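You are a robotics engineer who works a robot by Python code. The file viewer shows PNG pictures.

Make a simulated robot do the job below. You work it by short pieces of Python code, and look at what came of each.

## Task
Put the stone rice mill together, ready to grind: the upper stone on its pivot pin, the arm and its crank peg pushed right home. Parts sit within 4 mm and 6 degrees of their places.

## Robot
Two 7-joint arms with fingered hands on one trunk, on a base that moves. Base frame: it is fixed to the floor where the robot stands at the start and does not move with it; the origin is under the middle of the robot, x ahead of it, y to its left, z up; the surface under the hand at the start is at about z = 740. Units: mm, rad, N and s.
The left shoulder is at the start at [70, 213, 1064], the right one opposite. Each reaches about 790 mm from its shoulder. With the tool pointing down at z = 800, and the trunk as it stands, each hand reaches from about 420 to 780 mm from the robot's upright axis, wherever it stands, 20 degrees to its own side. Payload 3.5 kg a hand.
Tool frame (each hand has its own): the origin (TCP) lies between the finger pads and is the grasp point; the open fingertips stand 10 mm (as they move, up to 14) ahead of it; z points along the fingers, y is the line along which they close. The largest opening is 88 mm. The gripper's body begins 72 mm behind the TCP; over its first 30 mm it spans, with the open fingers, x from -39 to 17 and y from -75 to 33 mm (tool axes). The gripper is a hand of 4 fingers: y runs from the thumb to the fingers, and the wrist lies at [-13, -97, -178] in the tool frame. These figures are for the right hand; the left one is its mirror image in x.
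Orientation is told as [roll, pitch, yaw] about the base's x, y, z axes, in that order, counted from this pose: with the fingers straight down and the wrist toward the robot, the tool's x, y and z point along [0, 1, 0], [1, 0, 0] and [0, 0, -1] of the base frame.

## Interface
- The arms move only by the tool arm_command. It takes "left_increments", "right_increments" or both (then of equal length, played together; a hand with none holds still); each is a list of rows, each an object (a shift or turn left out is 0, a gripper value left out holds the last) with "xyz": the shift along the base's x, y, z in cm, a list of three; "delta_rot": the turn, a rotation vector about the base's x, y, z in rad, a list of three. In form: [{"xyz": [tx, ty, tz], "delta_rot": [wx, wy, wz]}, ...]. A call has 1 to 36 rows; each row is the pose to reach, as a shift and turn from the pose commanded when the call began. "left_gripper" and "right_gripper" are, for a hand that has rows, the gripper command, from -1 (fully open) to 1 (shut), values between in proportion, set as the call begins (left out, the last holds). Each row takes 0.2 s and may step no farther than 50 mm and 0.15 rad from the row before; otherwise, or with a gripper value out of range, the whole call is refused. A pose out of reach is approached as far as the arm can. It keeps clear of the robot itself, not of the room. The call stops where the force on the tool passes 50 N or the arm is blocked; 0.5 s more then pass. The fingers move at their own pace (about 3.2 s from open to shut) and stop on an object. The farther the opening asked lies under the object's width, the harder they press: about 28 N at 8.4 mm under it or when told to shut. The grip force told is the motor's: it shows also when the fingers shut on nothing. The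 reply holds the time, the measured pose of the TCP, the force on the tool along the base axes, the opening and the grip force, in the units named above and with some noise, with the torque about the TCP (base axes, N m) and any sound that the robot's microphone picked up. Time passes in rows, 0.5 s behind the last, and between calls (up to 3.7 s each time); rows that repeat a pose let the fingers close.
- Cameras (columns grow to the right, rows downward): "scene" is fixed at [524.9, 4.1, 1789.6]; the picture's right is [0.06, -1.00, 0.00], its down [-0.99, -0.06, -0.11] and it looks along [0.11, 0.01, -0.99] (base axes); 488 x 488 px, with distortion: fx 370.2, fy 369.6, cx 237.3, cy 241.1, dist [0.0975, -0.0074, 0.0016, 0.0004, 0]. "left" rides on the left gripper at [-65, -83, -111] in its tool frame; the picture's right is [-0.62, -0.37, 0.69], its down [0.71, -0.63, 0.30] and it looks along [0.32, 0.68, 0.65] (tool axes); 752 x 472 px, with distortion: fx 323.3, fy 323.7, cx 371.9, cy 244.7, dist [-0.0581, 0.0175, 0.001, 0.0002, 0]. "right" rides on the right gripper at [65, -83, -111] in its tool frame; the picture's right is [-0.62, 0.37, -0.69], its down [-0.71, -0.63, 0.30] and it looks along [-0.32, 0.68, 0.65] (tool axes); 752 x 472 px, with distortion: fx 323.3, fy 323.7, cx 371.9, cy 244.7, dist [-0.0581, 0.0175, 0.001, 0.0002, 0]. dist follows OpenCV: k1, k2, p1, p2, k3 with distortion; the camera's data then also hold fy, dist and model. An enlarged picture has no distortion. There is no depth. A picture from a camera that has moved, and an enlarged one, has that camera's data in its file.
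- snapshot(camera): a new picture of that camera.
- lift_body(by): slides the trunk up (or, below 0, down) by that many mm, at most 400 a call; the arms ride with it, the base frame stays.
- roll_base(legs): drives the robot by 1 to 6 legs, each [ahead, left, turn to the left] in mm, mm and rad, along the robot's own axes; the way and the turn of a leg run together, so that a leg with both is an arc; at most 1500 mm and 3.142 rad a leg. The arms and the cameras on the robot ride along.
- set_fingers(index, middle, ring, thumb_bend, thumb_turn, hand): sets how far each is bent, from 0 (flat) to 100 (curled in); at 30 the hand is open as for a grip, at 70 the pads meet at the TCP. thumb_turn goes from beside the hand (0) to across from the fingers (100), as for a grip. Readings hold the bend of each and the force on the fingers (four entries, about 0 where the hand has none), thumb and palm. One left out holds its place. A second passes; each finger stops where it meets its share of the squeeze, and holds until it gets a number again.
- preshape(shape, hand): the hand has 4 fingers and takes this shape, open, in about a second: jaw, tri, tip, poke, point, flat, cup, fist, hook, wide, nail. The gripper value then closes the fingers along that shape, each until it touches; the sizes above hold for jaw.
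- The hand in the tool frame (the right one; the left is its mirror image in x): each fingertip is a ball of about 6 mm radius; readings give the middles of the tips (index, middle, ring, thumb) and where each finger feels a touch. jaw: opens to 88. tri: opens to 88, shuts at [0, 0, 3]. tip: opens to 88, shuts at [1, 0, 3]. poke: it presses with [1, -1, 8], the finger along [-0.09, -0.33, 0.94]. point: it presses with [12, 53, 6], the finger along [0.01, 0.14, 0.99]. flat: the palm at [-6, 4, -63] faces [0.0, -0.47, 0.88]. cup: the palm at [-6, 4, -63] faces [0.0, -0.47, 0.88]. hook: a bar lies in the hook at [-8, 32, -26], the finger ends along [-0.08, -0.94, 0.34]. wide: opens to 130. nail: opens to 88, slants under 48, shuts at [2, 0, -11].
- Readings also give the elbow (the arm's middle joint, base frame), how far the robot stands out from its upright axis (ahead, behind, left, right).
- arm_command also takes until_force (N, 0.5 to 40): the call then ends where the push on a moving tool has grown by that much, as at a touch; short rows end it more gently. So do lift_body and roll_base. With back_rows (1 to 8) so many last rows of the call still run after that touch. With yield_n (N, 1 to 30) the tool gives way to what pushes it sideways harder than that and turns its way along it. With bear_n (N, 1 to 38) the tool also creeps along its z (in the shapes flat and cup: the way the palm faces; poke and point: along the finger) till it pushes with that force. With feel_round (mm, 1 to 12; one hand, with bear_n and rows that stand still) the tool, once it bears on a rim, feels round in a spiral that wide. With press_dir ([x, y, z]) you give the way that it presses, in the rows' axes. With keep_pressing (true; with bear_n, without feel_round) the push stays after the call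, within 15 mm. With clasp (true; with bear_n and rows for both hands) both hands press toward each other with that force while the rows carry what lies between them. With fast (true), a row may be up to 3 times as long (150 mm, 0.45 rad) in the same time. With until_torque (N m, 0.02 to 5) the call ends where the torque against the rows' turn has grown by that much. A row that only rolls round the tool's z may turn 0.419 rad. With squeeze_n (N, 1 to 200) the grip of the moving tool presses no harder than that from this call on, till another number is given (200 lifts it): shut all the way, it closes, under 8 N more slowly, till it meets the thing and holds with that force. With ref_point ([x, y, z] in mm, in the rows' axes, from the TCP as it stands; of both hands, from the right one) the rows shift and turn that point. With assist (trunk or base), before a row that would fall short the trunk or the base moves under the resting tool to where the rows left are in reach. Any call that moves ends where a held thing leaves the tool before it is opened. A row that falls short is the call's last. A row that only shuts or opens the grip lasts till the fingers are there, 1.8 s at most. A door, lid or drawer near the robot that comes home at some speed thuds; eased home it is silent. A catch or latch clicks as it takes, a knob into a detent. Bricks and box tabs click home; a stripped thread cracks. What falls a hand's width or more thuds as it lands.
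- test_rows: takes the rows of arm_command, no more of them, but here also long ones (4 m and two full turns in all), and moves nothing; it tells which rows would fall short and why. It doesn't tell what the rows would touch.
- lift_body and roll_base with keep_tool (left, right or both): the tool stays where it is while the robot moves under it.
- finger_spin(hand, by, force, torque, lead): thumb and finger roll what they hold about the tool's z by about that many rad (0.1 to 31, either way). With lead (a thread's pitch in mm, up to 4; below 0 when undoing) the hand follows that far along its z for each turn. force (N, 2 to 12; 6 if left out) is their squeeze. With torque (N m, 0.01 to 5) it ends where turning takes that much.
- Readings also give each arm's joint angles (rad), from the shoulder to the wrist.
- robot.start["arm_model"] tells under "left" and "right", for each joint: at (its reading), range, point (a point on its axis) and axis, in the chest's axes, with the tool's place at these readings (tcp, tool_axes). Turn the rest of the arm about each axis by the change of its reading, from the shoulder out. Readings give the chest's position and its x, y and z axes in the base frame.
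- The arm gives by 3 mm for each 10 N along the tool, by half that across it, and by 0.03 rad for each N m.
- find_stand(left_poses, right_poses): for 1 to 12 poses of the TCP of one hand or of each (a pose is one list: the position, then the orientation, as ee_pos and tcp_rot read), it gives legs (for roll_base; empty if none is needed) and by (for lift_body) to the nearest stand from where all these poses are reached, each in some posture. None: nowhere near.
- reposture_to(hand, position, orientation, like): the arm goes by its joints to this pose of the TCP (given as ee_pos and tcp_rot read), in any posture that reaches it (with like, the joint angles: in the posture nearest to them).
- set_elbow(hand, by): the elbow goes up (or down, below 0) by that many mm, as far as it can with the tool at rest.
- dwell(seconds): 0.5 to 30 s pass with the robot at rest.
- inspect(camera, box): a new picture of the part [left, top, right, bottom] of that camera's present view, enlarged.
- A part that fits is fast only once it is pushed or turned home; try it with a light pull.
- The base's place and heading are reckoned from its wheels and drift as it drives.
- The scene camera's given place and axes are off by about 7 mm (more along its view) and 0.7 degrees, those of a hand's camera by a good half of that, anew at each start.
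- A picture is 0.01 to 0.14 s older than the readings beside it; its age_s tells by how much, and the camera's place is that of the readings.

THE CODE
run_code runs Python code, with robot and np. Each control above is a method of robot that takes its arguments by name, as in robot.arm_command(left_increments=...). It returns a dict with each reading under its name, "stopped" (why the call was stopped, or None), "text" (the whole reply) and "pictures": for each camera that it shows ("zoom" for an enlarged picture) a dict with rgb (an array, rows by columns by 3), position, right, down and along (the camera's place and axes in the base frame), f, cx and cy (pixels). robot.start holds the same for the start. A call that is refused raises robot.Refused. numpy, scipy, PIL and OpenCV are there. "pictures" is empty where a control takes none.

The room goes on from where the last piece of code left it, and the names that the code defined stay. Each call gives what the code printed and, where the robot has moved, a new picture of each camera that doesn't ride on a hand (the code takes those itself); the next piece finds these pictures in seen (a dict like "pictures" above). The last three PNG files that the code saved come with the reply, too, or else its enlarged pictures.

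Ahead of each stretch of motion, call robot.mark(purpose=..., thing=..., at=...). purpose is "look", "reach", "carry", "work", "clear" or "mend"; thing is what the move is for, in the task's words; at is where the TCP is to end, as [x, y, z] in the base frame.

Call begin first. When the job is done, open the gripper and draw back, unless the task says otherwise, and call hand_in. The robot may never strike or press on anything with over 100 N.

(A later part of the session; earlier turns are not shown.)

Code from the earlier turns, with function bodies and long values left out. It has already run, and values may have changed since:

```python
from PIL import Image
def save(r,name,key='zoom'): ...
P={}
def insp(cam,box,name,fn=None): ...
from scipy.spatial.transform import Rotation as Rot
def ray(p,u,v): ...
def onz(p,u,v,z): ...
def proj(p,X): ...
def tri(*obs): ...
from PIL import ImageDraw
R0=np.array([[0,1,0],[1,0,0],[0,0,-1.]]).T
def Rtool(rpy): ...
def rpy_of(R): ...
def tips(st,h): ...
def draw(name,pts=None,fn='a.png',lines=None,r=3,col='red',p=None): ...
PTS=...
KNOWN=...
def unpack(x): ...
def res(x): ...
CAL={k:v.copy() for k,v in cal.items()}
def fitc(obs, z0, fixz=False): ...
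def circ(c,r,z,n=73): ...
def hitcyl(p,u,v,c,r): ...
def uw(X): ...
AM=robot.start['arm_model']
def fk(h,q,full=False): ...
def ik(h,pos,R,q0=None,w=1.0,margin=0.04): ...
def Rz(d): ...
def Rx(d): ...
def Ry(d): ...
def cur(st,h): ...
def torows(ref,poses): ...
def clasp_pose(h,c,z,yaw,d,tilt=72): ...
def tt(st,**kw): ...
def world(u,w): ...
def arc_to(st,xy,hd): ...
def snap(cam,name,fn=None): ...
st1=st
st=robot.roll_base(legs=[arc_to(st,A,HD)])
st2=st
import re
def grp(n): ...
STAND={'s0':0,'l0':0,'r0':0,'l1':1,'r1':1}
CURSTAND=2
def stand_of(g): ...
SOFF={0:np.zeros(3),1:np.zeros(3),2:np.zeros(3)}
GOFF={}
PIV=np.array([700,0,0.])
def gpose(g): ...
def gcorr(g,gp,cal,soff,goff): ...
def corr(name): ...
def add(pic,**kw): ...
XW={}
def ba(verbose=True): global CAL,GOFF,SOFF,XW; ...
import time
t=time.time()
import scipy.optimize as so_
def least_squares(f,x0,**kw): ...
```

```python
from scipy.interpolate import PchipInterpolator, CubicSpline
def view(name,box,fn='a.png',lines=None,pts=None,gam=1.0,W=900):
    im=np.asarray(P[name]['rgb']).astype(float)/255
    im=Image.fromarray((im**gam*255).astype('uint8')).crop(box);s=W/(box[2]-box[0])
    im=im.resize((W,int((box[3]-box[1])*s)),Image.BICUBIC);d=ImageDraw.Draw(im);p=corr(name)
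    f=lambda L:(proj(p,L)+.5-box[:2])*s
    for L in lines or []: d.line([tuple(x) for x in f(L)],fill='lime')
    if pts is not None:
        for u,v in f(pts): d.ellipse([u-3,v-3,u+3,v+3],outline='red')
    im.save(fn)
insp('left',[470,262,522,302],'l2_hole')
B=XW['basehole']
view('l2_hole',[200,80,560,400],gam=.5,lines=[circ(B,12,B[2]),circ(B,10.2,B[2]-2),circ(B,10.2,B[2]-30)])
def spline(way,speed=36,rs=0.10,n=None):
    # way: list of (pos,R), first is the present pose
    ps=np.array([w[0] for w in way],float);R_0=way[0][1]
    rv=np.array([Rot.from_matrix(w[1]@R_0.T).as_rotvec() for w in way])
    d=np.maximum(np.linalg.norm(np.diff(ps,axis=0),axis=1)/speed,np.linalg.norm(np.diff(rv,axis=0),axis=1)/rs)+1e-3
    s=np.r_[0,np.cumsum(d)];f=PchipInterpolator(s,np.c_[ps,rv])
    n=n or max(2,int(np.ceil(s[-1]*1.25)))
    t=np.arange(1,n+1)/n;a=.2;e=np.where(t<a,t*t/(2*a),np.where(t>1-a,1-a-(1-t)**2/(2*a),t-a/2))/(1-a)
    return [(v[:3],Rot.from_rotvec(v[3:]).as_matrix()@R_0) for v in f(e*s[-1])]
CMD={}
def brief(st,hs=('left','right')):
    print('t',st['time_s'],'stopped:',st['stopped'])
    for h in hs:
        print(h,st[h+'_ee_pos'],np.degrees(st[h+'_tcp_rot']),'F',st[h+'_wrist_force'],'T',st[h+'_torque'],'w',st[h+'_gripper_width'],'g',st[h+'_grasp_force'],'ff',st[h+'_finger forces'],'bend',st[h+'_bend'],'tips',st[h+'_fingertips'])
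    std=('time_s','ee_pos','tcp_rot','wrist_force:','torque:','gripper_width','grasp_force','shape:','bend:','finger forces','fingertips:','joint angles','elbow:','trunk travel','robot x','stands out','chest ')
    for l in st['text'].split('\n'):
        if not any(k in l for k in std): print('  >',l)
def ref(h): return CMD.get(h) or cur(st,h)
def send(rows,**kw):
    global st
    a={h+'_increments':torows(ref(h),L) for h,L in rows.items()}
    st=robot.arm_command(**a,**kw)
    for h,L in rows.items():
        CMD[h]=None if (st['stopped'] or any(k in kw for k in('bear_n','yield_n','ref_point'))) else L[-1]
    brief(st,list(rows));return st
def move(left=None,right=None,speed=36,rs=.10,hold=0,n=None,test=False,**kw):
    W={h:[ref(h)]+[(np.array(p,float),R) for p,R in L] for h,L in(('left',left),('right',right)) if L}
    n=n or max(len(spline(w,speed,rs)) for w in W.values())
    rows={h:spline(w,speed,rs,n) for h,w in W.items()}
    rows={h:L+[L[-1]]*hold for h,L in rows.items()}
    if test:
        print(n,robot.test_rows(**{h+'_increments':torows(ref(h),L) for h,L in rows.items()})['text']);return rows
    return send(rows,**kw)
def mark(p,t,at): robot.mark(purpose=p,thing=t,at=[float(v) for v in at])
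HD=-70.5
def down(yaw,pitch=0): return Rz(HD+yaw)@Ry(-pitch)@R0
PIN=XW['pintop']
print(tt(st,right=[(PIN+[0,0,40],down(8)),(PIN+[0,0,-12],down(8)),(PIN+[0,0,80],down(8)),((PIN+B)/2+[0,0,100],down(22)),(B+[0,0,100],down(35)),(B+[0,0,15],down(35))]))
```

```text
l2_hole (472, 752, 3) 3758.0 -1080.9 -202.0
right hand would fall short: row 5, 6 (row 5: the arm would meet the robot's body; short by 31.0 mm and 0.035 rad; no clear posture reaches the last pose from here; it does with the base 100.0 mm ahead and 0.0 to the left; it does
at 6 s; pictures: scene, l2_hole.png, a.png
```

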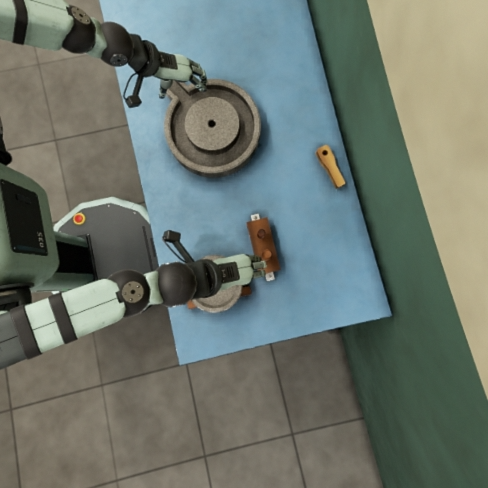

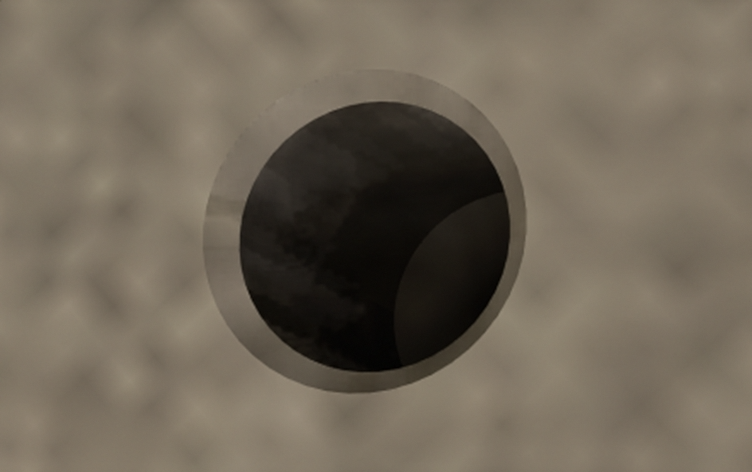

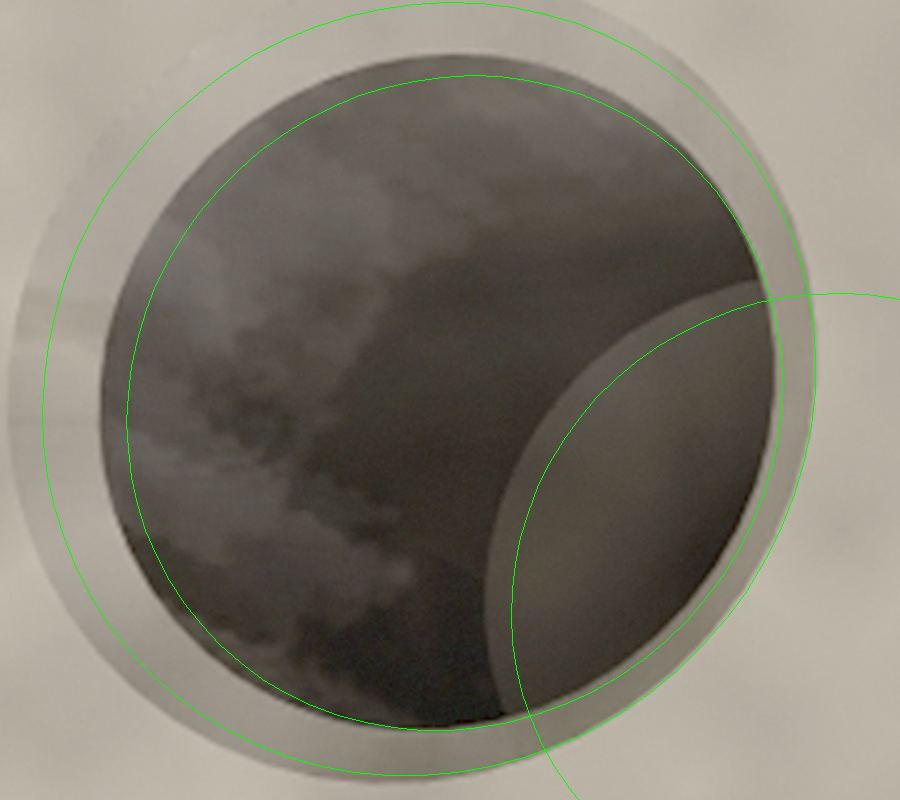

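```python
x,e=fitc([('s_stone',[(88,242),(379,242),(233,96),(233,388)]),('l_stone',[(421,205),(610,327),(690,40)]),('r1_stone',[(281,245),(470,58),(420,403)]),('r2_stone',[(136,440),(490,115),(666,300)])],820);print(x,e)
print(fitc([('r2_stone',[(136,440),(490,115),(666,300),(620,470),(200,276)])],x[3],True))
SC=x[:2].copy();STOP=x[3]
Y0,Y1=-10,25
TILT=75
def cp(h,c,z,yaw,d): return clasp_pose(h,c,z,HD+yaw,d,TILT)
ZC=STOP-21
gR=down(-25);gP=PIN+[0,0,-12]-gR@[2,0,0]
rows=move(left=[((cur(st,'left')[0]+gP)/2*[1,1,0]+[0,0,945],down(-13)),(gP+[0,0,50],gR)],right=[cp('right',SC,930,Y0,85)[:1]+(Rz(HD+Y0)@Rx(45)@R0,),cp('right',SC,ZC+8,Y0,105)],test=True)
print(tt(st,left=[(gP+[0,0,50],gR),(gP,gR),(gP+[0,0,90],gR),((PIN+B)/2+[0,0,100],down(-10)),(B+[0,0,100],down(10)),(B+[0,0,15],down(10))],right=[cp('right',SC,ZC+8,Y0,105)]*6))
```

```text
[533.85  73.35  64.22 820.13] 0.54
(array([532.01,  73.86,  65.26, 820.13]), np.float64(1.48))
17 every row is in reach
left fingertips at the last pose, as now bent (base frame): [[670.0, -82.0, 867.0], [684.0, -84.0, 866.0], [698.0, -85.0, 869.0], [684.0, 16.0, 868.0]]
right fingertips at the last pose, as now bent (base frame): [[442.0, 9.0, 812.0], [439.0, 7.0, 798.0], [433.0, 6.0, 785.0], [423.0, 106.0, 807.0]]
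every row is in reach
at 6 s; pictures: scene
```

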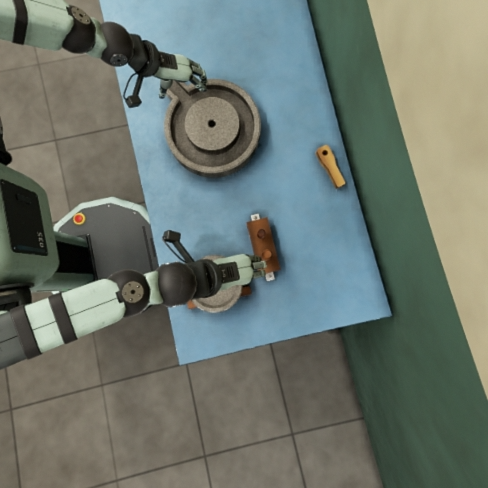

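```python
mark('reach','pivot pin',gP)
send(rows,left_gripper=0.0,right_gripper=-0.6)
snap('left','L3');snap('right','R3')
print(st['right_joint angles'],st['left_joint angles'],st['chest position'])
```

```text
t 10.7 stopped: None
left [679.3, -33.4, 869.3] [  0.    -0.11 -95.23] F [1.4, -0.3, -0.3] T [-0.04, 0.0, -0.01] w 43.4 g 0.0 ff [0.0, 0.0, 0.0, 0.1, 0.1, 0.1] bend [50.0, 50.0, 50.0, 50.0, 100.0] tips [[-5.0, 27.0, 4.4], [9.0, 28.0, 2.9], [22.8, 29.0, -0.5], [0.1, -27.9, 3.2]]
right [430.3, 56.3, 807.0] [ 74.77   0.29 -80.39] F [-0.4, -0.3, -0.8] T [-0.06, -0.02, 0.03] w 70.1 g 0.1 ff [0.0, 0.1, 0.0, 0.0, 0.0, 0.0] bend [38.0, 38.0, 38.0, 38.0, 98.0] tips [[5.1, 40.8, 2.2], [-9.3, 40.7, 3.5], [-23.1, 42.5, 0.2], [0.4, -42.0, 2.3]]
  > left joints allow a turn about the tool's z of: [1.047, 0.0]
  > right joints allow a turn about the tool's z of: [0.873, -0.524]
[2.763, 2.115, 0.23, 1.731, 0.532, -0.506, -0.949] [2.08, -0.326, 0.599, 1.077, 0.394, -0.291, -0.241] [577.9, 579.0, 1064.7]
at 11 s; pictures: scene, L3.png, R3.png
```

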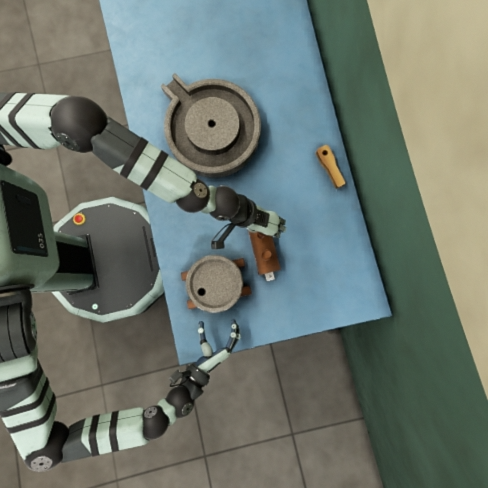

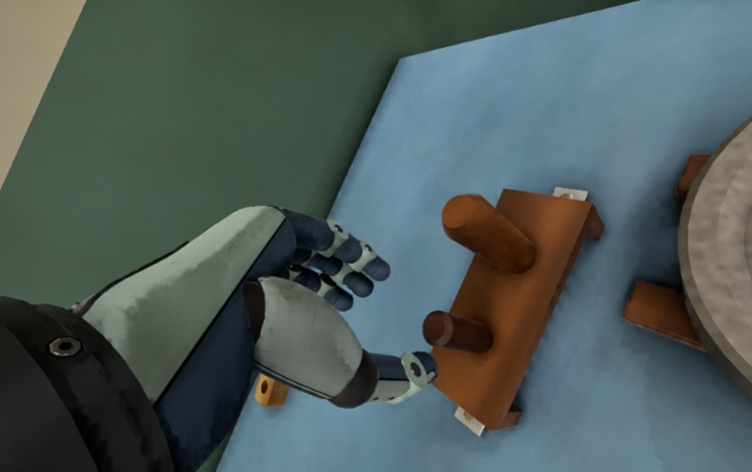

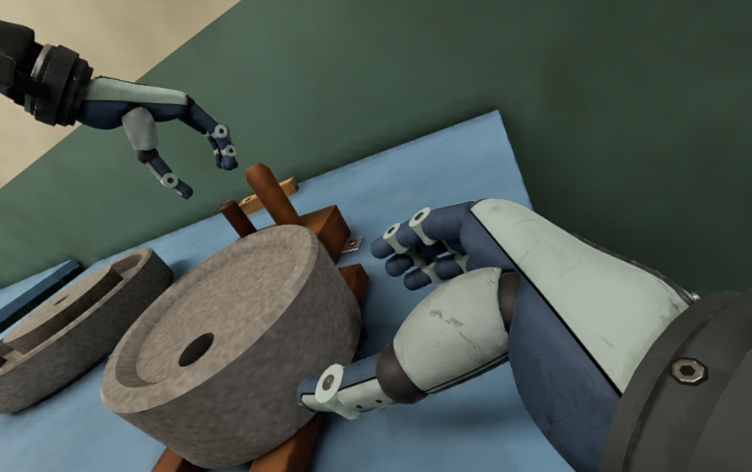

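```python
st3=st
insp('left',[320,175,620,445],'l3_rack');insp('right',[150,120,380,280],'r3_rack');insp('right',[90,215,370,472],'r3_stone')
```

```text
l3_rack (472, 752, 3) 544.4 203.0 121.2
r3_rack (472, 752, 3) 925.1 692.1 368.6
r3_stone (472, 752, 3) 567.9 637.0 54.5
at 11 s; pictures: l3_rack.png, r3_rack.png, r3_stone.png
```

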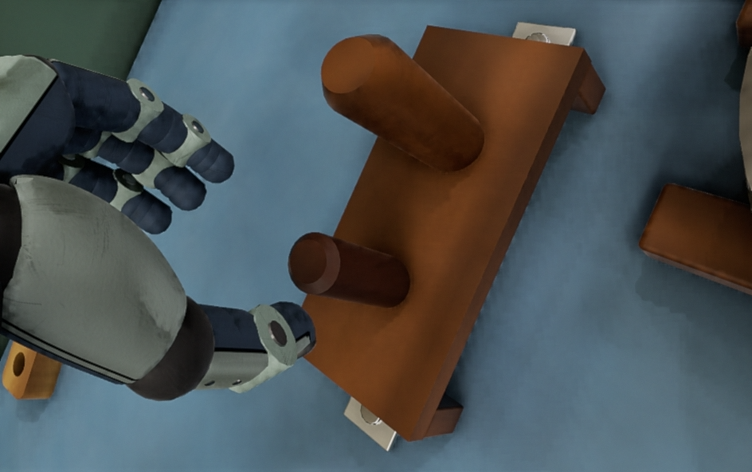

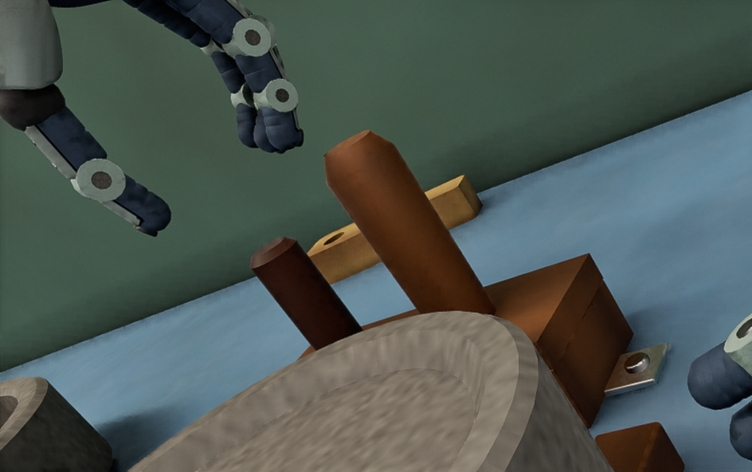

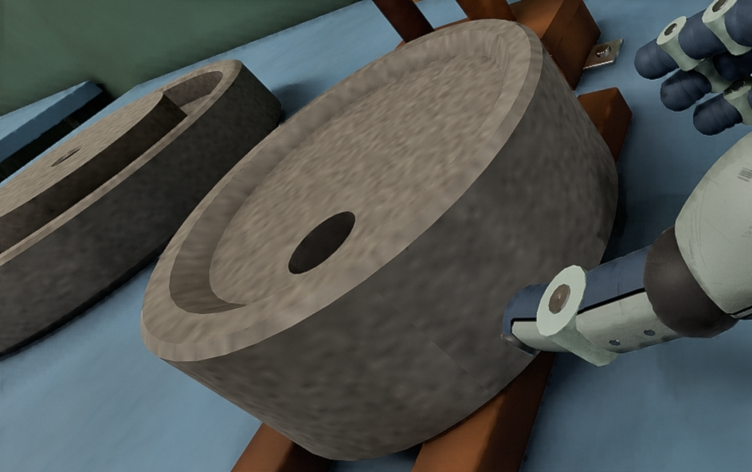

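```python
add('l3_rack',pintop=(307,261),pegtop=(346.5,66),rNR=(427,25),rNL=(583,47),rFL=(409,441),tabFL=(388,449),tabFR=(344,413),tabNR=(517,23),tabNL=(576,28),armhole=(19,364))
add('r3_rack',pintop=(267,247),pegtop=(348,143),rNR=(590,253),tabNR=(667,344),tabNL=(656,380),armhole=(334,239))
add('r3_stone',feed=(322,242.5),basehole=(66,157))
ba()
print(gP,XW['pintop'])
view('r3_rack',[0,0,752,472],pts=tips(st,'left'),fn='a.png')
view('l3_rack',[100,100,500,400],pts=tips(st,'left'),fn='b.png',lines=[circ(XW['pintop'],10,z) for z in (XW['pintop'][2]-3,XW['rFL'][2])],gam=.6)
```

```text
cost 32.35384270436337 {'s': array([-5.48,  1.86, -9.58,  0.34, -0.94, -0.23]), 'l': array([-4.68, -6.34, -2.23,  0.12,  0.2 , -0.31]), 'r': array([ 0.35, -1.9 , -1.61,  0.28, -0.05, -0.12])} {2: array([0., 0., 0.]), 0: array([22.05, -1.06,  2.94]), 1: array([20.77,  4.04,  2.86])}
basehole [970.03 137.42 808.58] 1.1
pintop [679.89 -33.33 833.63] 1.3
pegtop [623.18 -54.23 856.23] 1.2
rFR [732.58 -46.17 778.04] 1.3
rFL [712.02  10.25 777.95] 1.3
rNL [570.39 -41.38 778.03] 0.8
rNR [590.89 -97.9  778.02] 1.0
screw [569.82 -73.38 741.32] 0.8
tabNL [556.43 -65.94 740.4 ] 1.9
tabNR [564.64 -87.84 740.61] 1.6
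tabFL [738.83   0.47 740.39] 1.1
armhole [ 939.25 -188.84  762.58] 0.4
armE1 [ 844.58 -236.31  762.41] 2.1
armE2 [ 855.02 -253.38  762.55] 0.7
feed [507.43 105.46 815.18] 0.4
bat1 [550.61 176.65 757.77] 0.3
bat2 [475.74 149.28 754.6 ] 0.2
bat3 [454.16 141.51 756.39] 0.3
bat4 [612.16   8.16 758.7 ] 1.3
bat5 [590.92  -0.01 759.15] 1.8
tabFR [746.9  -21.55 740.22] 0.9
screwF [733.6  -13.59 744.07] 0.5
[678.93 -34.83 819.4 ] [679.89 -33.33 833.63]
at 11 s; pictures: a.png, b.png
```

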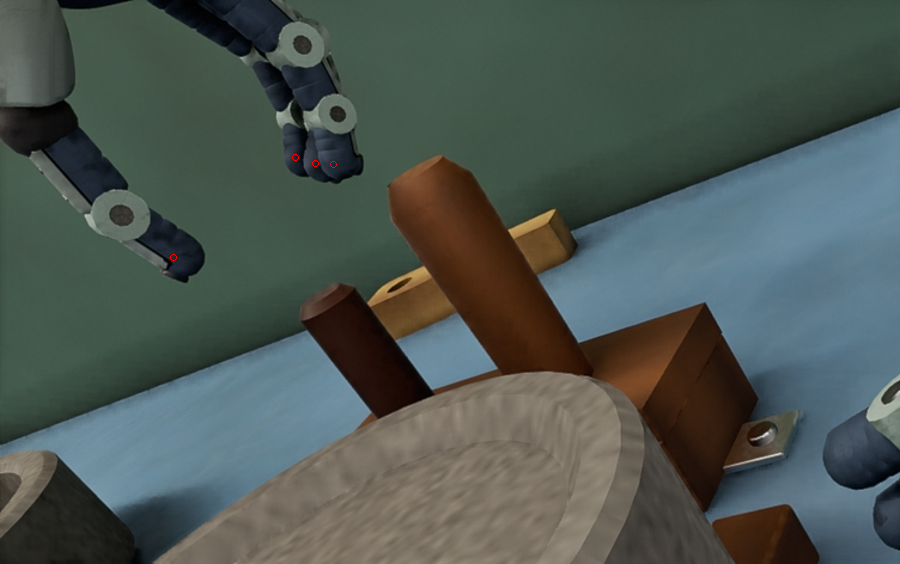

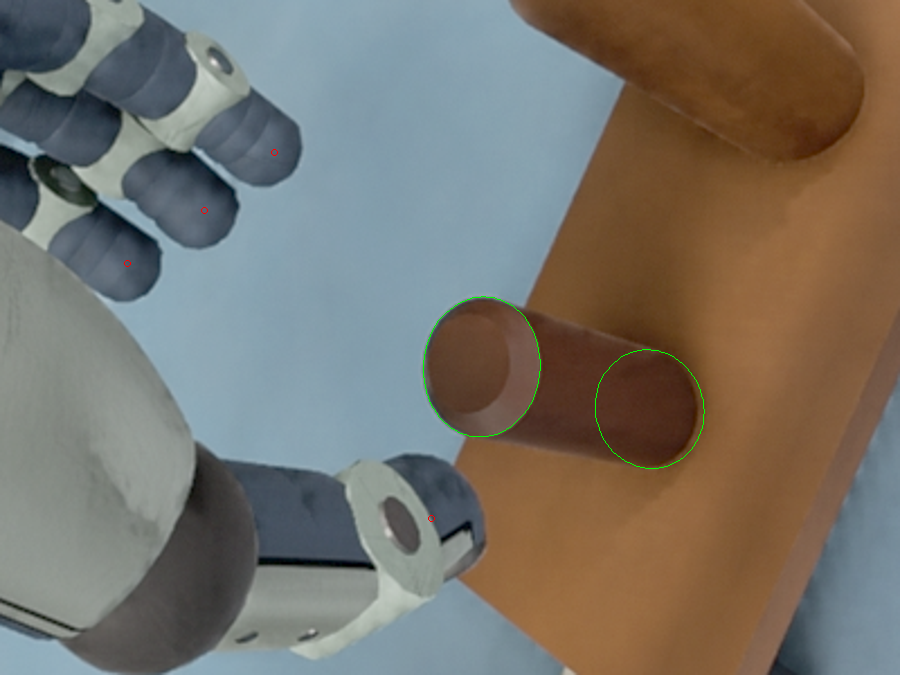

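```python
PIN=XW['pintop'].copy();B=XW['basehole'].copy()
gP=PIN+[0,0,-12]-gR@[1.5,0,0]
CMD['left']=None
move(left=[(gP,gR)],speed=20)
send({'left':[ref('left')]},left_gripper=1.0)
snap('left','L4');insp('right',[150,120,380,280],'r4_rack')
```

```text
t 11.8 stopped: None
left [679.3, -32.7, 821.9] [  0.06   0.06 -95.8 ] F [0.4, 0.2, 0.1] T [0.02, -0.01, 0.0] w 43.4 g 0.0 ff [0.0, 0.1, 0.0, 0.0, 0.0, 0.0] bend [50.0, 50.0, 50.0, 50.0, 100.0] tips [[-5.0, 27.0, 4.4], [9.0, 28.0, 2.9], [22.8, 29.0, -0.5], [0.1, -27.9, 3.2]]
  > left joints allow a turn about the tool's z of: [0.873, -0.175]
t 14.1 stopped: None
left [679.5, -32.8, 822.1] [  0.06   0.06 -95.68] F [0.0, 0.2, 0.4] T [0.0, -0.02, 0.03] w 9.2 g 19.5 ff [13.2, 5.8, 0.1, 0.1, 17.1, 0.0] bend [64.0, 70.0, 71.0, 62.0, 100.0] tips [[-6.5, 11.5, 4.4], [9.3, 6.4, 2.4], [22.8, 4.6, 0.5], [0.0, -13.7, 1.3]]
  > left_mean force: [-0.01, 0.02, 0.13]
  > left_touch: [[-5.9, 9.0, 2.9], [5.2, 4.9, 4.1], -, [-1.0, -9.9, 2.4]]
  > right_mean force: [0.11, -0.01, 0.02]
  > left joints allow a turn about the tool's z of: [0.873, -0.175]
r4_rack (472, 752, 3) 925.1 692.1 368.6
at 14 s; pictures: scene, L4.png, r4_rack.png
```

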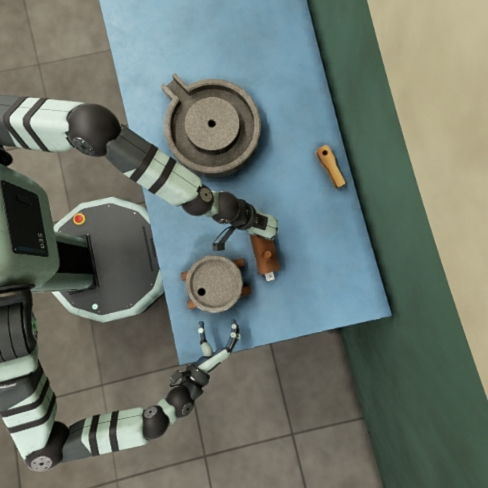

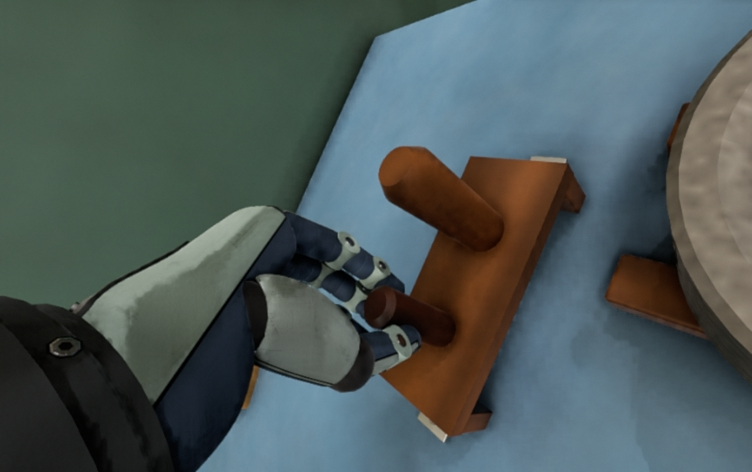

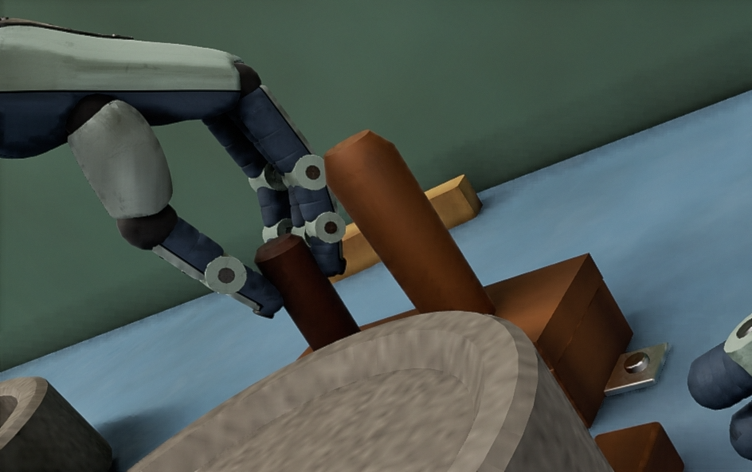

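```python
mark('carry','pivot pin',B+[0,0,20])
p,R=ref('left')
move(left=[(p+[0,0,62],R)],speed=16)
st5=st
insp('left',[340,250,500,390],'l5_pin');insp('right',[150,90,300,220],'r5_pin')
```

```text
t 15.4 stopped: None
left [679.8, -33.3, 884.6] [ -0.06   0.06 -95.68] F [-0.2, 0.4, 0.5] T [0.01, 0.03, 0.04] w 9.1 g 19.6 ff [14.6, 8.6, 0.1, 0.0, 17.4, 0.0] bend [64.0, 70.0, 71.0, 62.0, 100.0] tips [[-5.6, 11.9, 3.8], [9.3, 6.4, 2.4], [22.8, 4.6, 0.5], [-0.6, -12.6, 1.8]]
  > left_touch: [[-4.4, 9.0, 2.9], [6.6, 4.9, 5.4], -, [-1.2, -10.4, 2.1]]
  > left joints allow a turn about the tool's z of: [1.047, -0.175]
l5_pin (472, 752, 3) 1071.4 213.2 -17.7
r5_pin (472, 752, 3) 1124.5 901.3 557.7
at 15 s; pictures: scene, l5_pin.png, r5_pin.png
```

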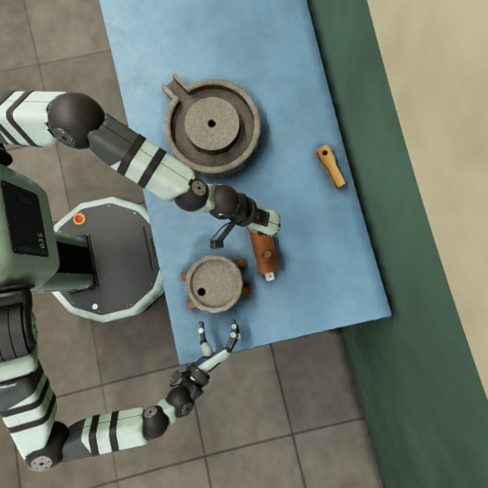

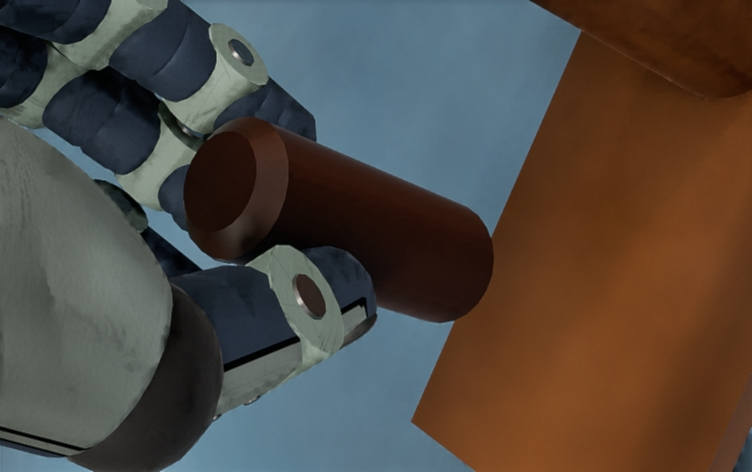

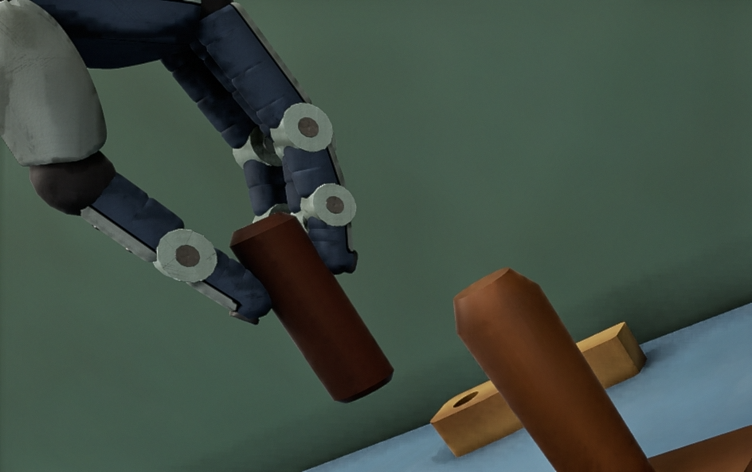

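```python
from scipy.spatial import ConvexHull
def hulld(p,V,uv):
    H=ConvexHull(proj(p,V)).equations;return (np.c_[uv,np.ones(len(uv))]@H.T).max(1)
def rev(top,tilt,prof):
    Rm=Rot.from_rotvec(np.radians([tilt[0],tilt[1],0])).as_matrix()
    return [circ([0,0],r,-d)@Rm.T+top for r,d in prof],Rm
def pinprof(L): return [(7,0),(10,3),(10,L-2),(8,L)]
obs={'l5_pin':[(184,190),(245,117),(320,143),(400,177),(465,206),(493,258),(450,322),(385,310),(240,263)],'r5_pin':[(231,243),(290,215),(330,271),(393,372),(334,399),(280,320),(372,392),(255,221)]}
cps={n:corr(n) for n in obs}
def f(x):
    V=np.vstack(rev(x[:3],x[3:5],pinprof(x[5]))[0])
    return np.concatenate([hulld(cps[n],V,np.array(obs[n],float)) for n in obs]+[proj(cps['l5_pin'],x[:3])[0]-[219.5,181]])
s=least_squares(f,np.r_[PIN+[0,0,62],0,0,60]);print(s.x,s.fun)
Ls,Rm=rev(s.x[:3],s.x[3:5],pinprof(s.x[5]))
view('l5_pin',[130,60,550,380],lines=Ls,gam=.6);view('r5_pin',[180,170,450,430],lines=Ls,fn='b.png',gam=.6,W=600)
def tool_of(g,h):
    pos,M=gpose(g);sx=-1 if h=='left' else 1
    R=M@CAMR[h].T;return pos-R@CAMP[h],R
CAMR={};CAMP={}
for h,c in(('left','l'),('right','r')):
    Ms=[];ps=[]
    for s_,g in((robot.start,'0'),(st1,'1'),(st2,'2'),(st3,'3'),(st5,'5')):
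        p,R=cur(s_,h);pos,M=gpose(c+g);Ms.append(R.T@M);ps.append(R.T@(pos-p))
    CAMR[h]=Rot.from_matrix(Ms).mean().as_matrix();CAMP[h]=np.mean(ps,0);print(np.array(ps),CAMP[h])
p,R=tool_of('l5','left');print(p,np.degrees(rpy_of(R)))
pinL=s.x[5];pin_bot=R.T@(s.x[:3]+Rm@[0,0,-pinL]-p);pin_ax=R.T@Rm@[0,0,-1];print(pin_bot,pin_ax*57.3)
```

```text
[676.71 -34.69 896.8    3.39  -1.88  54.97] [-1.1  -2.17 -0.45  0.28 -0.1   1.53  2.18  1.73 -1.47 -1.56  3.27  1.96 -0.18 -3.57 -3.89 -2.71  3.31 -0.43 -1.83]
[[ -65.19  -83.5  -111.47]
 [ -65.2   -82.33 -111.9 ]
 [ -63.97  -85.44 -110.43]
 [ -65.14  -85.1  -111.67]
 [ -65.76  -85.23 -109.75]] [ -65.05  -84.32 -111.04]
[[  64.4   -83.71 -110.02]
 [  64.59  -81.48 -111.89]
 [  66.22  -82.13 -111.62]
 [  64.91  -82.03 -112.15]
 [  64.84  -82.01 -112.03]] [  64.99  -82.27 -111.54]
[679.09 -32.59 883.47] [ -0.03  -0.03 -95.77]
[-0.67 -1.11 41.52] [ 1.56 -3.59 57.17]
at 15 s; pictures: a.png, b.png
```

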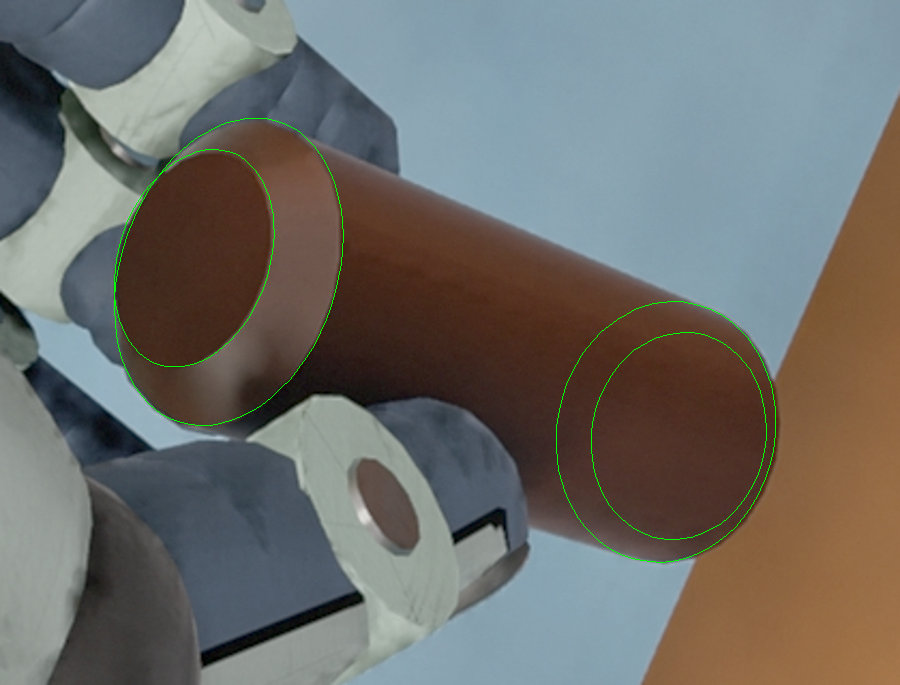

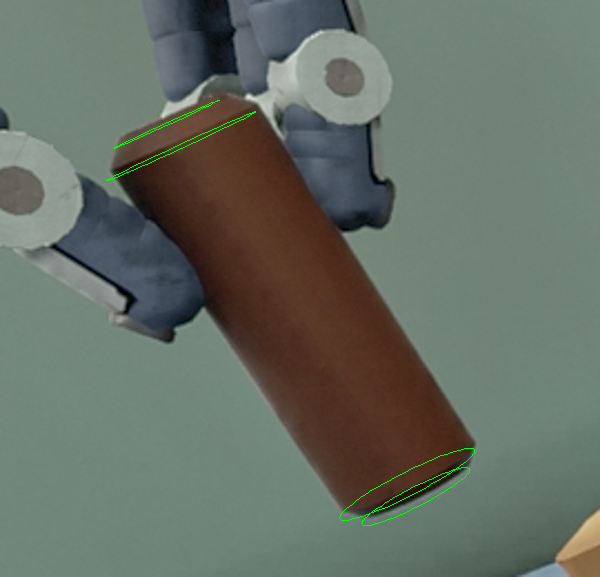

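```python
def align(R,ax,to=(0,0,-1)):
    a=R@ax;a=a/np.linalg.norm(a);c=np.cross(a,to);return Rot.from_rotvec(c/np.linalg.norm(c)*np.arctan2(np.linalg.norm(c),a@np.array(to))).as_matrix()@R
Rp=align(down(5),pin_ax)
tgt=B+[0,0,9]-Rp@pin_bot
mark('carry','pivot pin',B+[0,0,-30]-Rp@pin_bot)
p,R=ref('left')
move(left=[((p+tgt)/2*[1,1,0]+[0,0,897],down(-10)),(tgt*.93+p*.07+[0,0,18],Rp),(tgt,Rp)])
st6=st
insp('left',[340,230,560,420],'l6_pin');insp('right',[0,200,180,370],'r6_pin')
```

```text
t 17.1 stopped: stopped in row 6 (left hand): the held thing left the tool; the commanded pose is now the measured one
left [805.8, 44.3, 897.0] [ -0.17   0.06 -82.45] F [0.1, 0.7, -0.1] T [0.0, 0.01, 0.0] w 0.2 g 18.3 ff [0.1, 0.0, 0.0, 0.0, 0.1, 0.0] bend [69.0, 71.0, 71.0, 70.0, 100.0] tips [[-5.9, 4.2, 4.1], [9.6, 1.4, 3.7], [23.1, 2.0, -0.3], [-0.7, -5.6, 3.5]]
  > left joints allow a turn about the tool's z of: [1.92, -0.873]
  > heard: thud, thud
  > stopped in row 6 (left hand): the held thing left the tool; the commanded pose is now the measured one
l6_pin (472, 752, 3) 780.8 181.0 36.4
r6_pin (472, 752, 3) 855.3 1089.4 125.2
at 17 s; pictures: scene, l6_pin.png, r6_pin.png
```

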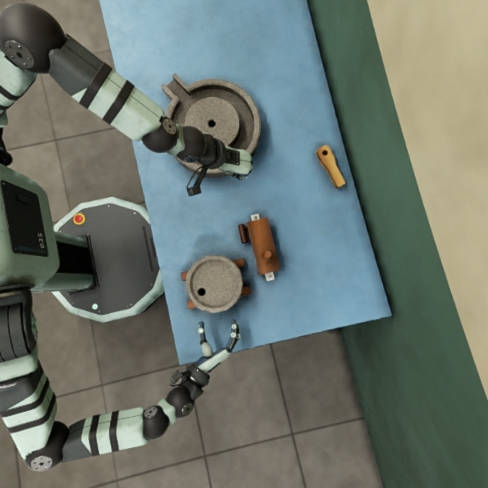

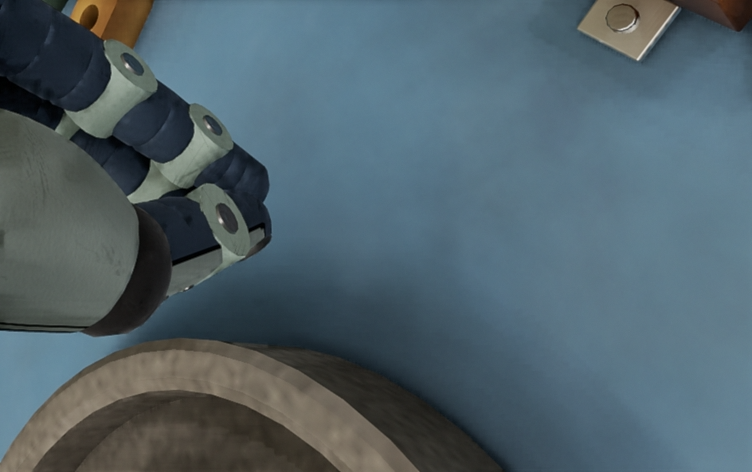

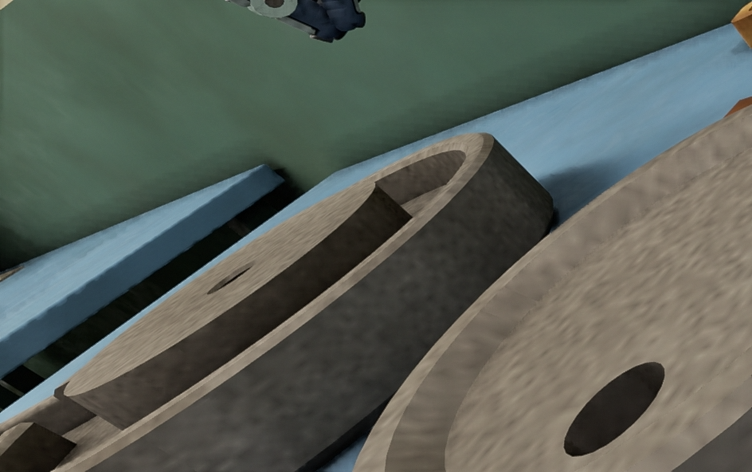

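```python
insp('scene',[205,195,287,277],'s_pin');snap('left','L6');insp('left',[540,130,740,290],'l6_pin2')
```

```text
s_pin (488, 488, 3) 2201.6 192.5 274.4
l6_pin2 (472, 752, 3) 908.2 -405.0 339.7
at 17 s; pictures: s_pin.png, L6.png, l6_pin2.png
```

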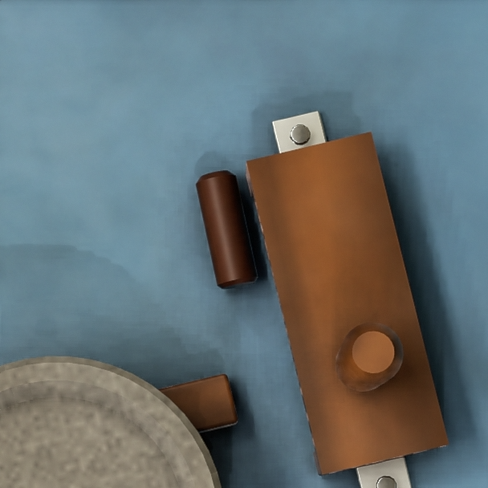

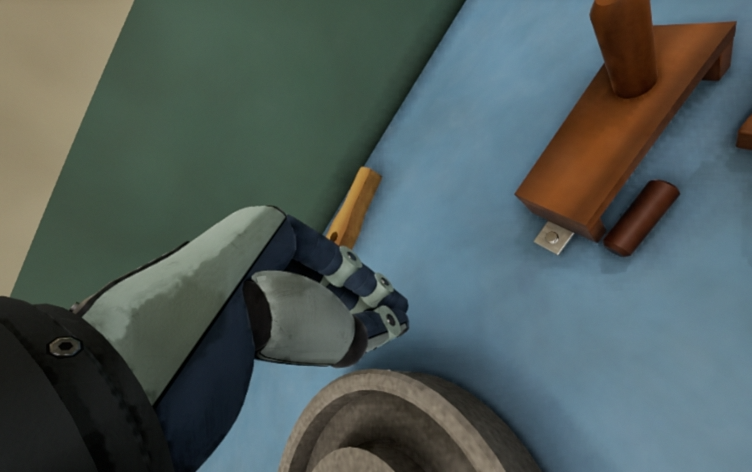

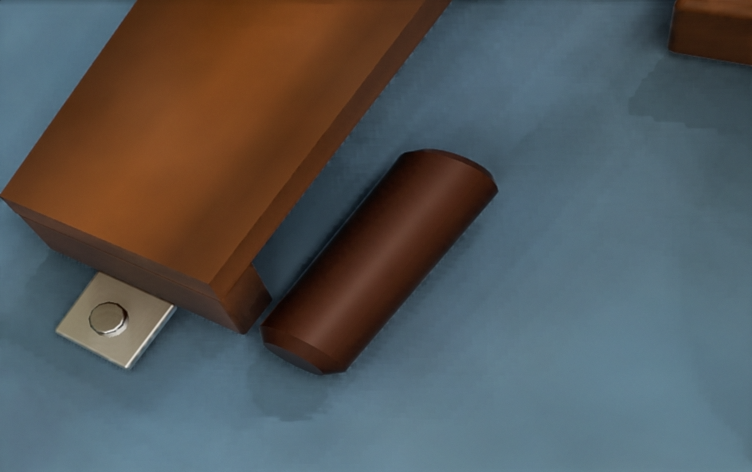

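```python
add('l6_pin2',rFL=(210,285),rFR=(0,197),tabFL=(129,368),tabFR=(56,330),screwF=(106.5,318.5))
add('L6',rNL=(736,22))
ba(False)
def fitpin(obs,top,ax,L=55.5,zfix=None,extra=None):
    cps={n:corr(n) for n in obs}
    def model(x):
        a=x[3:6]/np.linalg.norm(x[3:6]);Rm=align(np.eye(3),np.array([0,0,-1.]),a)
        return [circ([0,0],r,-d)@Rm.T+x[:3] for r,d in [(7,0),(10,3),(10,L-1.5),(8.5,L)]],a
    def f(x):
        Ls,a=model(x);V=np.vstack(Ls)
        r=[hulld(cps[n],V,np.array(obs[n],float)) for n in obs]+[[10*(np.linalg.norm(x[3:6])-1)]]
        if zfix: r.append([(x[2]-zfix)*3,a[2]*500])
        if extra: r.append(extra(x[:3],a))
        return np.concatenate(r)
    s=least_squares(f,np.r_[top,ax]);Ls,a=model(s.x);print('rms',np.sqrt(np.mean(s.fun**2)))
    return s.x[:3],a,Ls
top,ax,Ls=fitpin({'s_pin':[(196,185),(218,285),(236,177),(257,277),(215,172),(238,286)],'l6_pin2':[(262,327),(402,156),(498,190),(346,371),(425,149),(320,374),(290,365)]},onz(corr('s_pin'),215,172,749),[-.94,-.34,0.01],zfix=749)
U2=(XW['rFL']-XW['rNL']);U2[2]=0;U2/=np.linalg.norm(U2);W2=np.array([U2[1],-U2[0],0])
print(top,ax,np.degrees(np.arctan2(-ax[1],-ax[0])),np.degrees(np.arctan2(U2[1],U2[0])))
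for q in(top,top+55.5*ax): print((q-XW['rFL'])@U2,(q-XW['rFL'])@W2)
view('l6_pin2',[200,100,560,420],lines=Ls,gam=.7,W=700)
ang=np.degrees(np.arctan2(-ax[1],-ax[0]));mid=top+27.75*ax
Lpark=(np.r_[world(0,0)*0,0]+np.array([578,580,0])+Rz(HD)@[470,330,920],down(-10))
for nm,Ra in(('-90',Rz(ang-180)@Rx(8)@R0),('+90',Rz(ang)@R0)):
    print(nm,tt(st,left=[Lpark]*4,right=[(cur(st,'right')[0]+[0,0,100],Rz(HD-10)@Rx(45)@R0),(mid+[0,0,130],Ra),(mid+[0,0,3],Ra),(mid+[0,0,8]-50*W2+30*U2,Ra)]))
# hand outline in the tool frame from the scene camera at the start
p,R=tool_of('r0','right');o=SOFF[0]
print(CAMP)
```

```text
cost 34.77873706491749 {'s': array([-5.6 ,  1.73, -9.53,  0.33, -0.93, -0.25]), 'l': array([-4.81, -6.39, -2.34,  0.1 ,  0.23, -0.31]), 'r': array([ 0.38, -1.99, -1.49,  0.28, -0.05, -0.13])} {2: array([0., 0., 0.]), 0: array([22.1 , -1.16,  2.94]), 1: array([20.64,  3.9 ,  2.86])}
rms 1.23971204758953
[709.13  25.12 748.58] [-0.95 -0.32 -0.  ] 18.816175134466803 20.070259513978478
2.4543722547814233 -15.057650835779222
-53.03231383839795 -16.27233193943937
-90 right hand would fall short: row 2, 3, 4 (row 2: the arm can't take that pose from this posture; short by 11.0 mm and 0.07 rad; the last pose is in reach with the trunk moved by 100.0 mm; with assist the robot looks for a place fr
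+90 every row is in reach
{'left': array([ -65.05,  -84.32, -111.04]), 'right': array([  64.99,  -82.27, -111.54])}
at 17 s; pictures: scene, a.png
```

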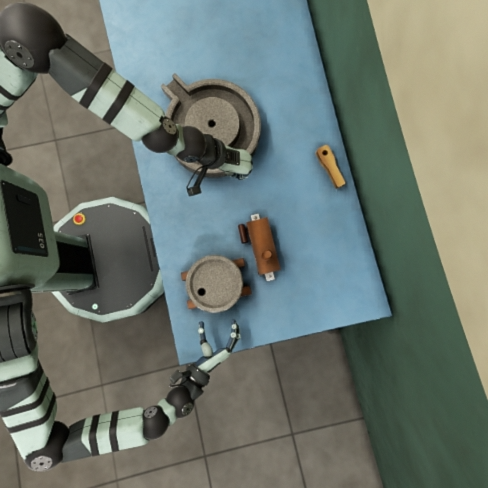

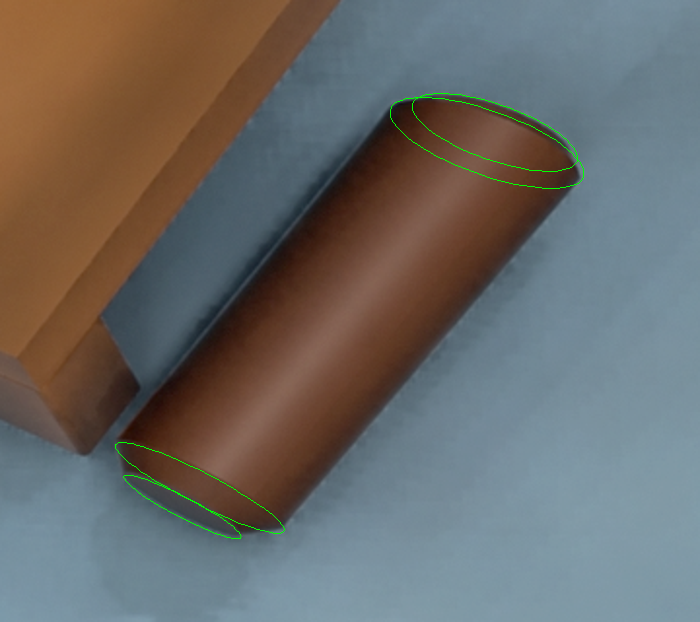

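```python
def chest(st): return np.array(st['chest position']),np.array(st['chest axes']).T
def ikw(h,p,R,q0=None,dz=0,**k):
    c,M=chest(st);return ik(h,M.T@(p-c-[0,0,dz]),M.T@R,q0 if q0 is not None else st[h+'_joint angles'],**k)
rng=np.random.default_rng(0)
Ra=Rz(ang-180)@Rx(8)@R0
print(Ra[:,2]@W2)
rg=np.array(AM['right']['range'])
for i in range(8):
    q,e=ikw('right',mid+[0,0,3],Ra,rng.uniform(rg[:,0],rg[:,1]) if i else None);print(q,round(e,1))
for tl_ in (0,8):
  for dy in (0,8):
    Ra=Rz(ang-180+dy)@Rx(tl_)@R0
    L=[(cur(st,'right')[0]+[0,0,90],Rz(HD-10)@Rx(45)@R0),(np.r_[SC,915]+40*W2,down(-25)),(mid+[0,0,90]-25*W2,down(-65)),(mid+[0,0,45],Ra),(mid+[0,0,3],Ra),(mid+[0,0,8]-50*W2+30*U2,Ra)]
    print(tl_,dy,tt(st,left=[Lpark]*len(L),right=L))
```

```text
0.13913976475017553
[ 2.93  2.53 -0.29  2.36  0.12  1.61 -0.95] 282.5
[ 0.53 -0.31 -2.53  1.71  1.43  1.97 -0.84] 221.7
[ 0.94 -0.09  2.29  0.92 -0.01  1.97 -0.98] 24.6
[ 1.43 -0.36 -0.87  0.07 -1.36 -1.38 -2.9 ] 10.9
[ 1.68 -0.36  0.61  0.8   1.43 -0.37  1.11] 17.4
[ 0.94 -0.09  2.3   0.92 -0.    1.97 -0.97] 24.6
[ 0.94 -0.09  2.3   0.92  0.    1.97 -0.97] 24.6
[ 0.94 -0.09  2.29  0.92 -0.01  1.97 -0.98] 24.6
0 0 right hand would fall short: row 4, 5, 6 (row 4: the arm would meet the robot's body; short by 26.0 mm and 0.227 rad; the last pose is in reach with the trunk moved by 50.0 mm; with assist the robot looks for a place from which th
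0 8 right hand would fall short: row 4, 5, 6 (row 4: joint 2, 5 at its end (1 is at the shoulder); short by 16.0 mm and 0.105 rad; the last pose is in reach with the trunk moved by 100.0 mm; with assist the robot looks for a place fro
8 0 right hand would fall short: row 4, 5, 6 (row 4: the arm would meet the robot's body; short by 13.0 mm and 0.122 rad; the last pose is in reach with the trunk moved by 100.0 mm; with assist the robot looks for a place from which t
8 8 every row is in reach
at 17 s; pictures: scene
```

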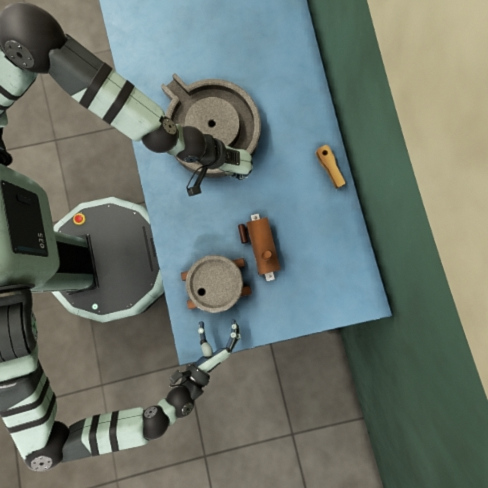

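```python
mark('mend','pivot pin',mid)
st=robot.preshape(shape='tip',hand='left');brief(st,['left'])
Ra=Rz(ang-180)@Rx(45)@R0
print(Ra[:,2]@W2,Ra@CAMP['left'])
print(tt(st,left=[(mid+[0,0,45]-30*W2,Ra),(mid+[0,0,4],Ra),(mid+[0,0,8]-50*W2+25*U2,Rz(10)@Ra)]))
insp('right',[0,60,260,260],'r7_hand');snap('left','L7');insp('scene',[170,125,270,225],'s_hand7')
```

```text
t 18.2 stopped: None
left [806.1, 44.3, 897.3] [ -0.17   0.06 -82.45] F [-0.9, 0.6, -0.2] T [-0.02, 0.03, 0.02] w 77.8 g 0.1 ff [0.1, 0.1, 0.1, 0.0, 0.0, 0.0] bend [31.0, 92.0, 94.0, 30.0, 100.0] tips [[-1.4, 49.2, 2.1], [7.9, -3.6, -38.1], [20.9, -8.6, -43.8], [1.2, -47.9, 2.0]]
0.7069374075079445 [ 39.65 145.06  32.52]
every row is in reach
r7_hand (472, 752, 3) 725.4 923.9 436.7
s_hand7 (488, 488, 3) 1811.5 328.3 565.4
at 18 s; pictures: scene, r7_hand.png, L7.png, s_hand7.png
```

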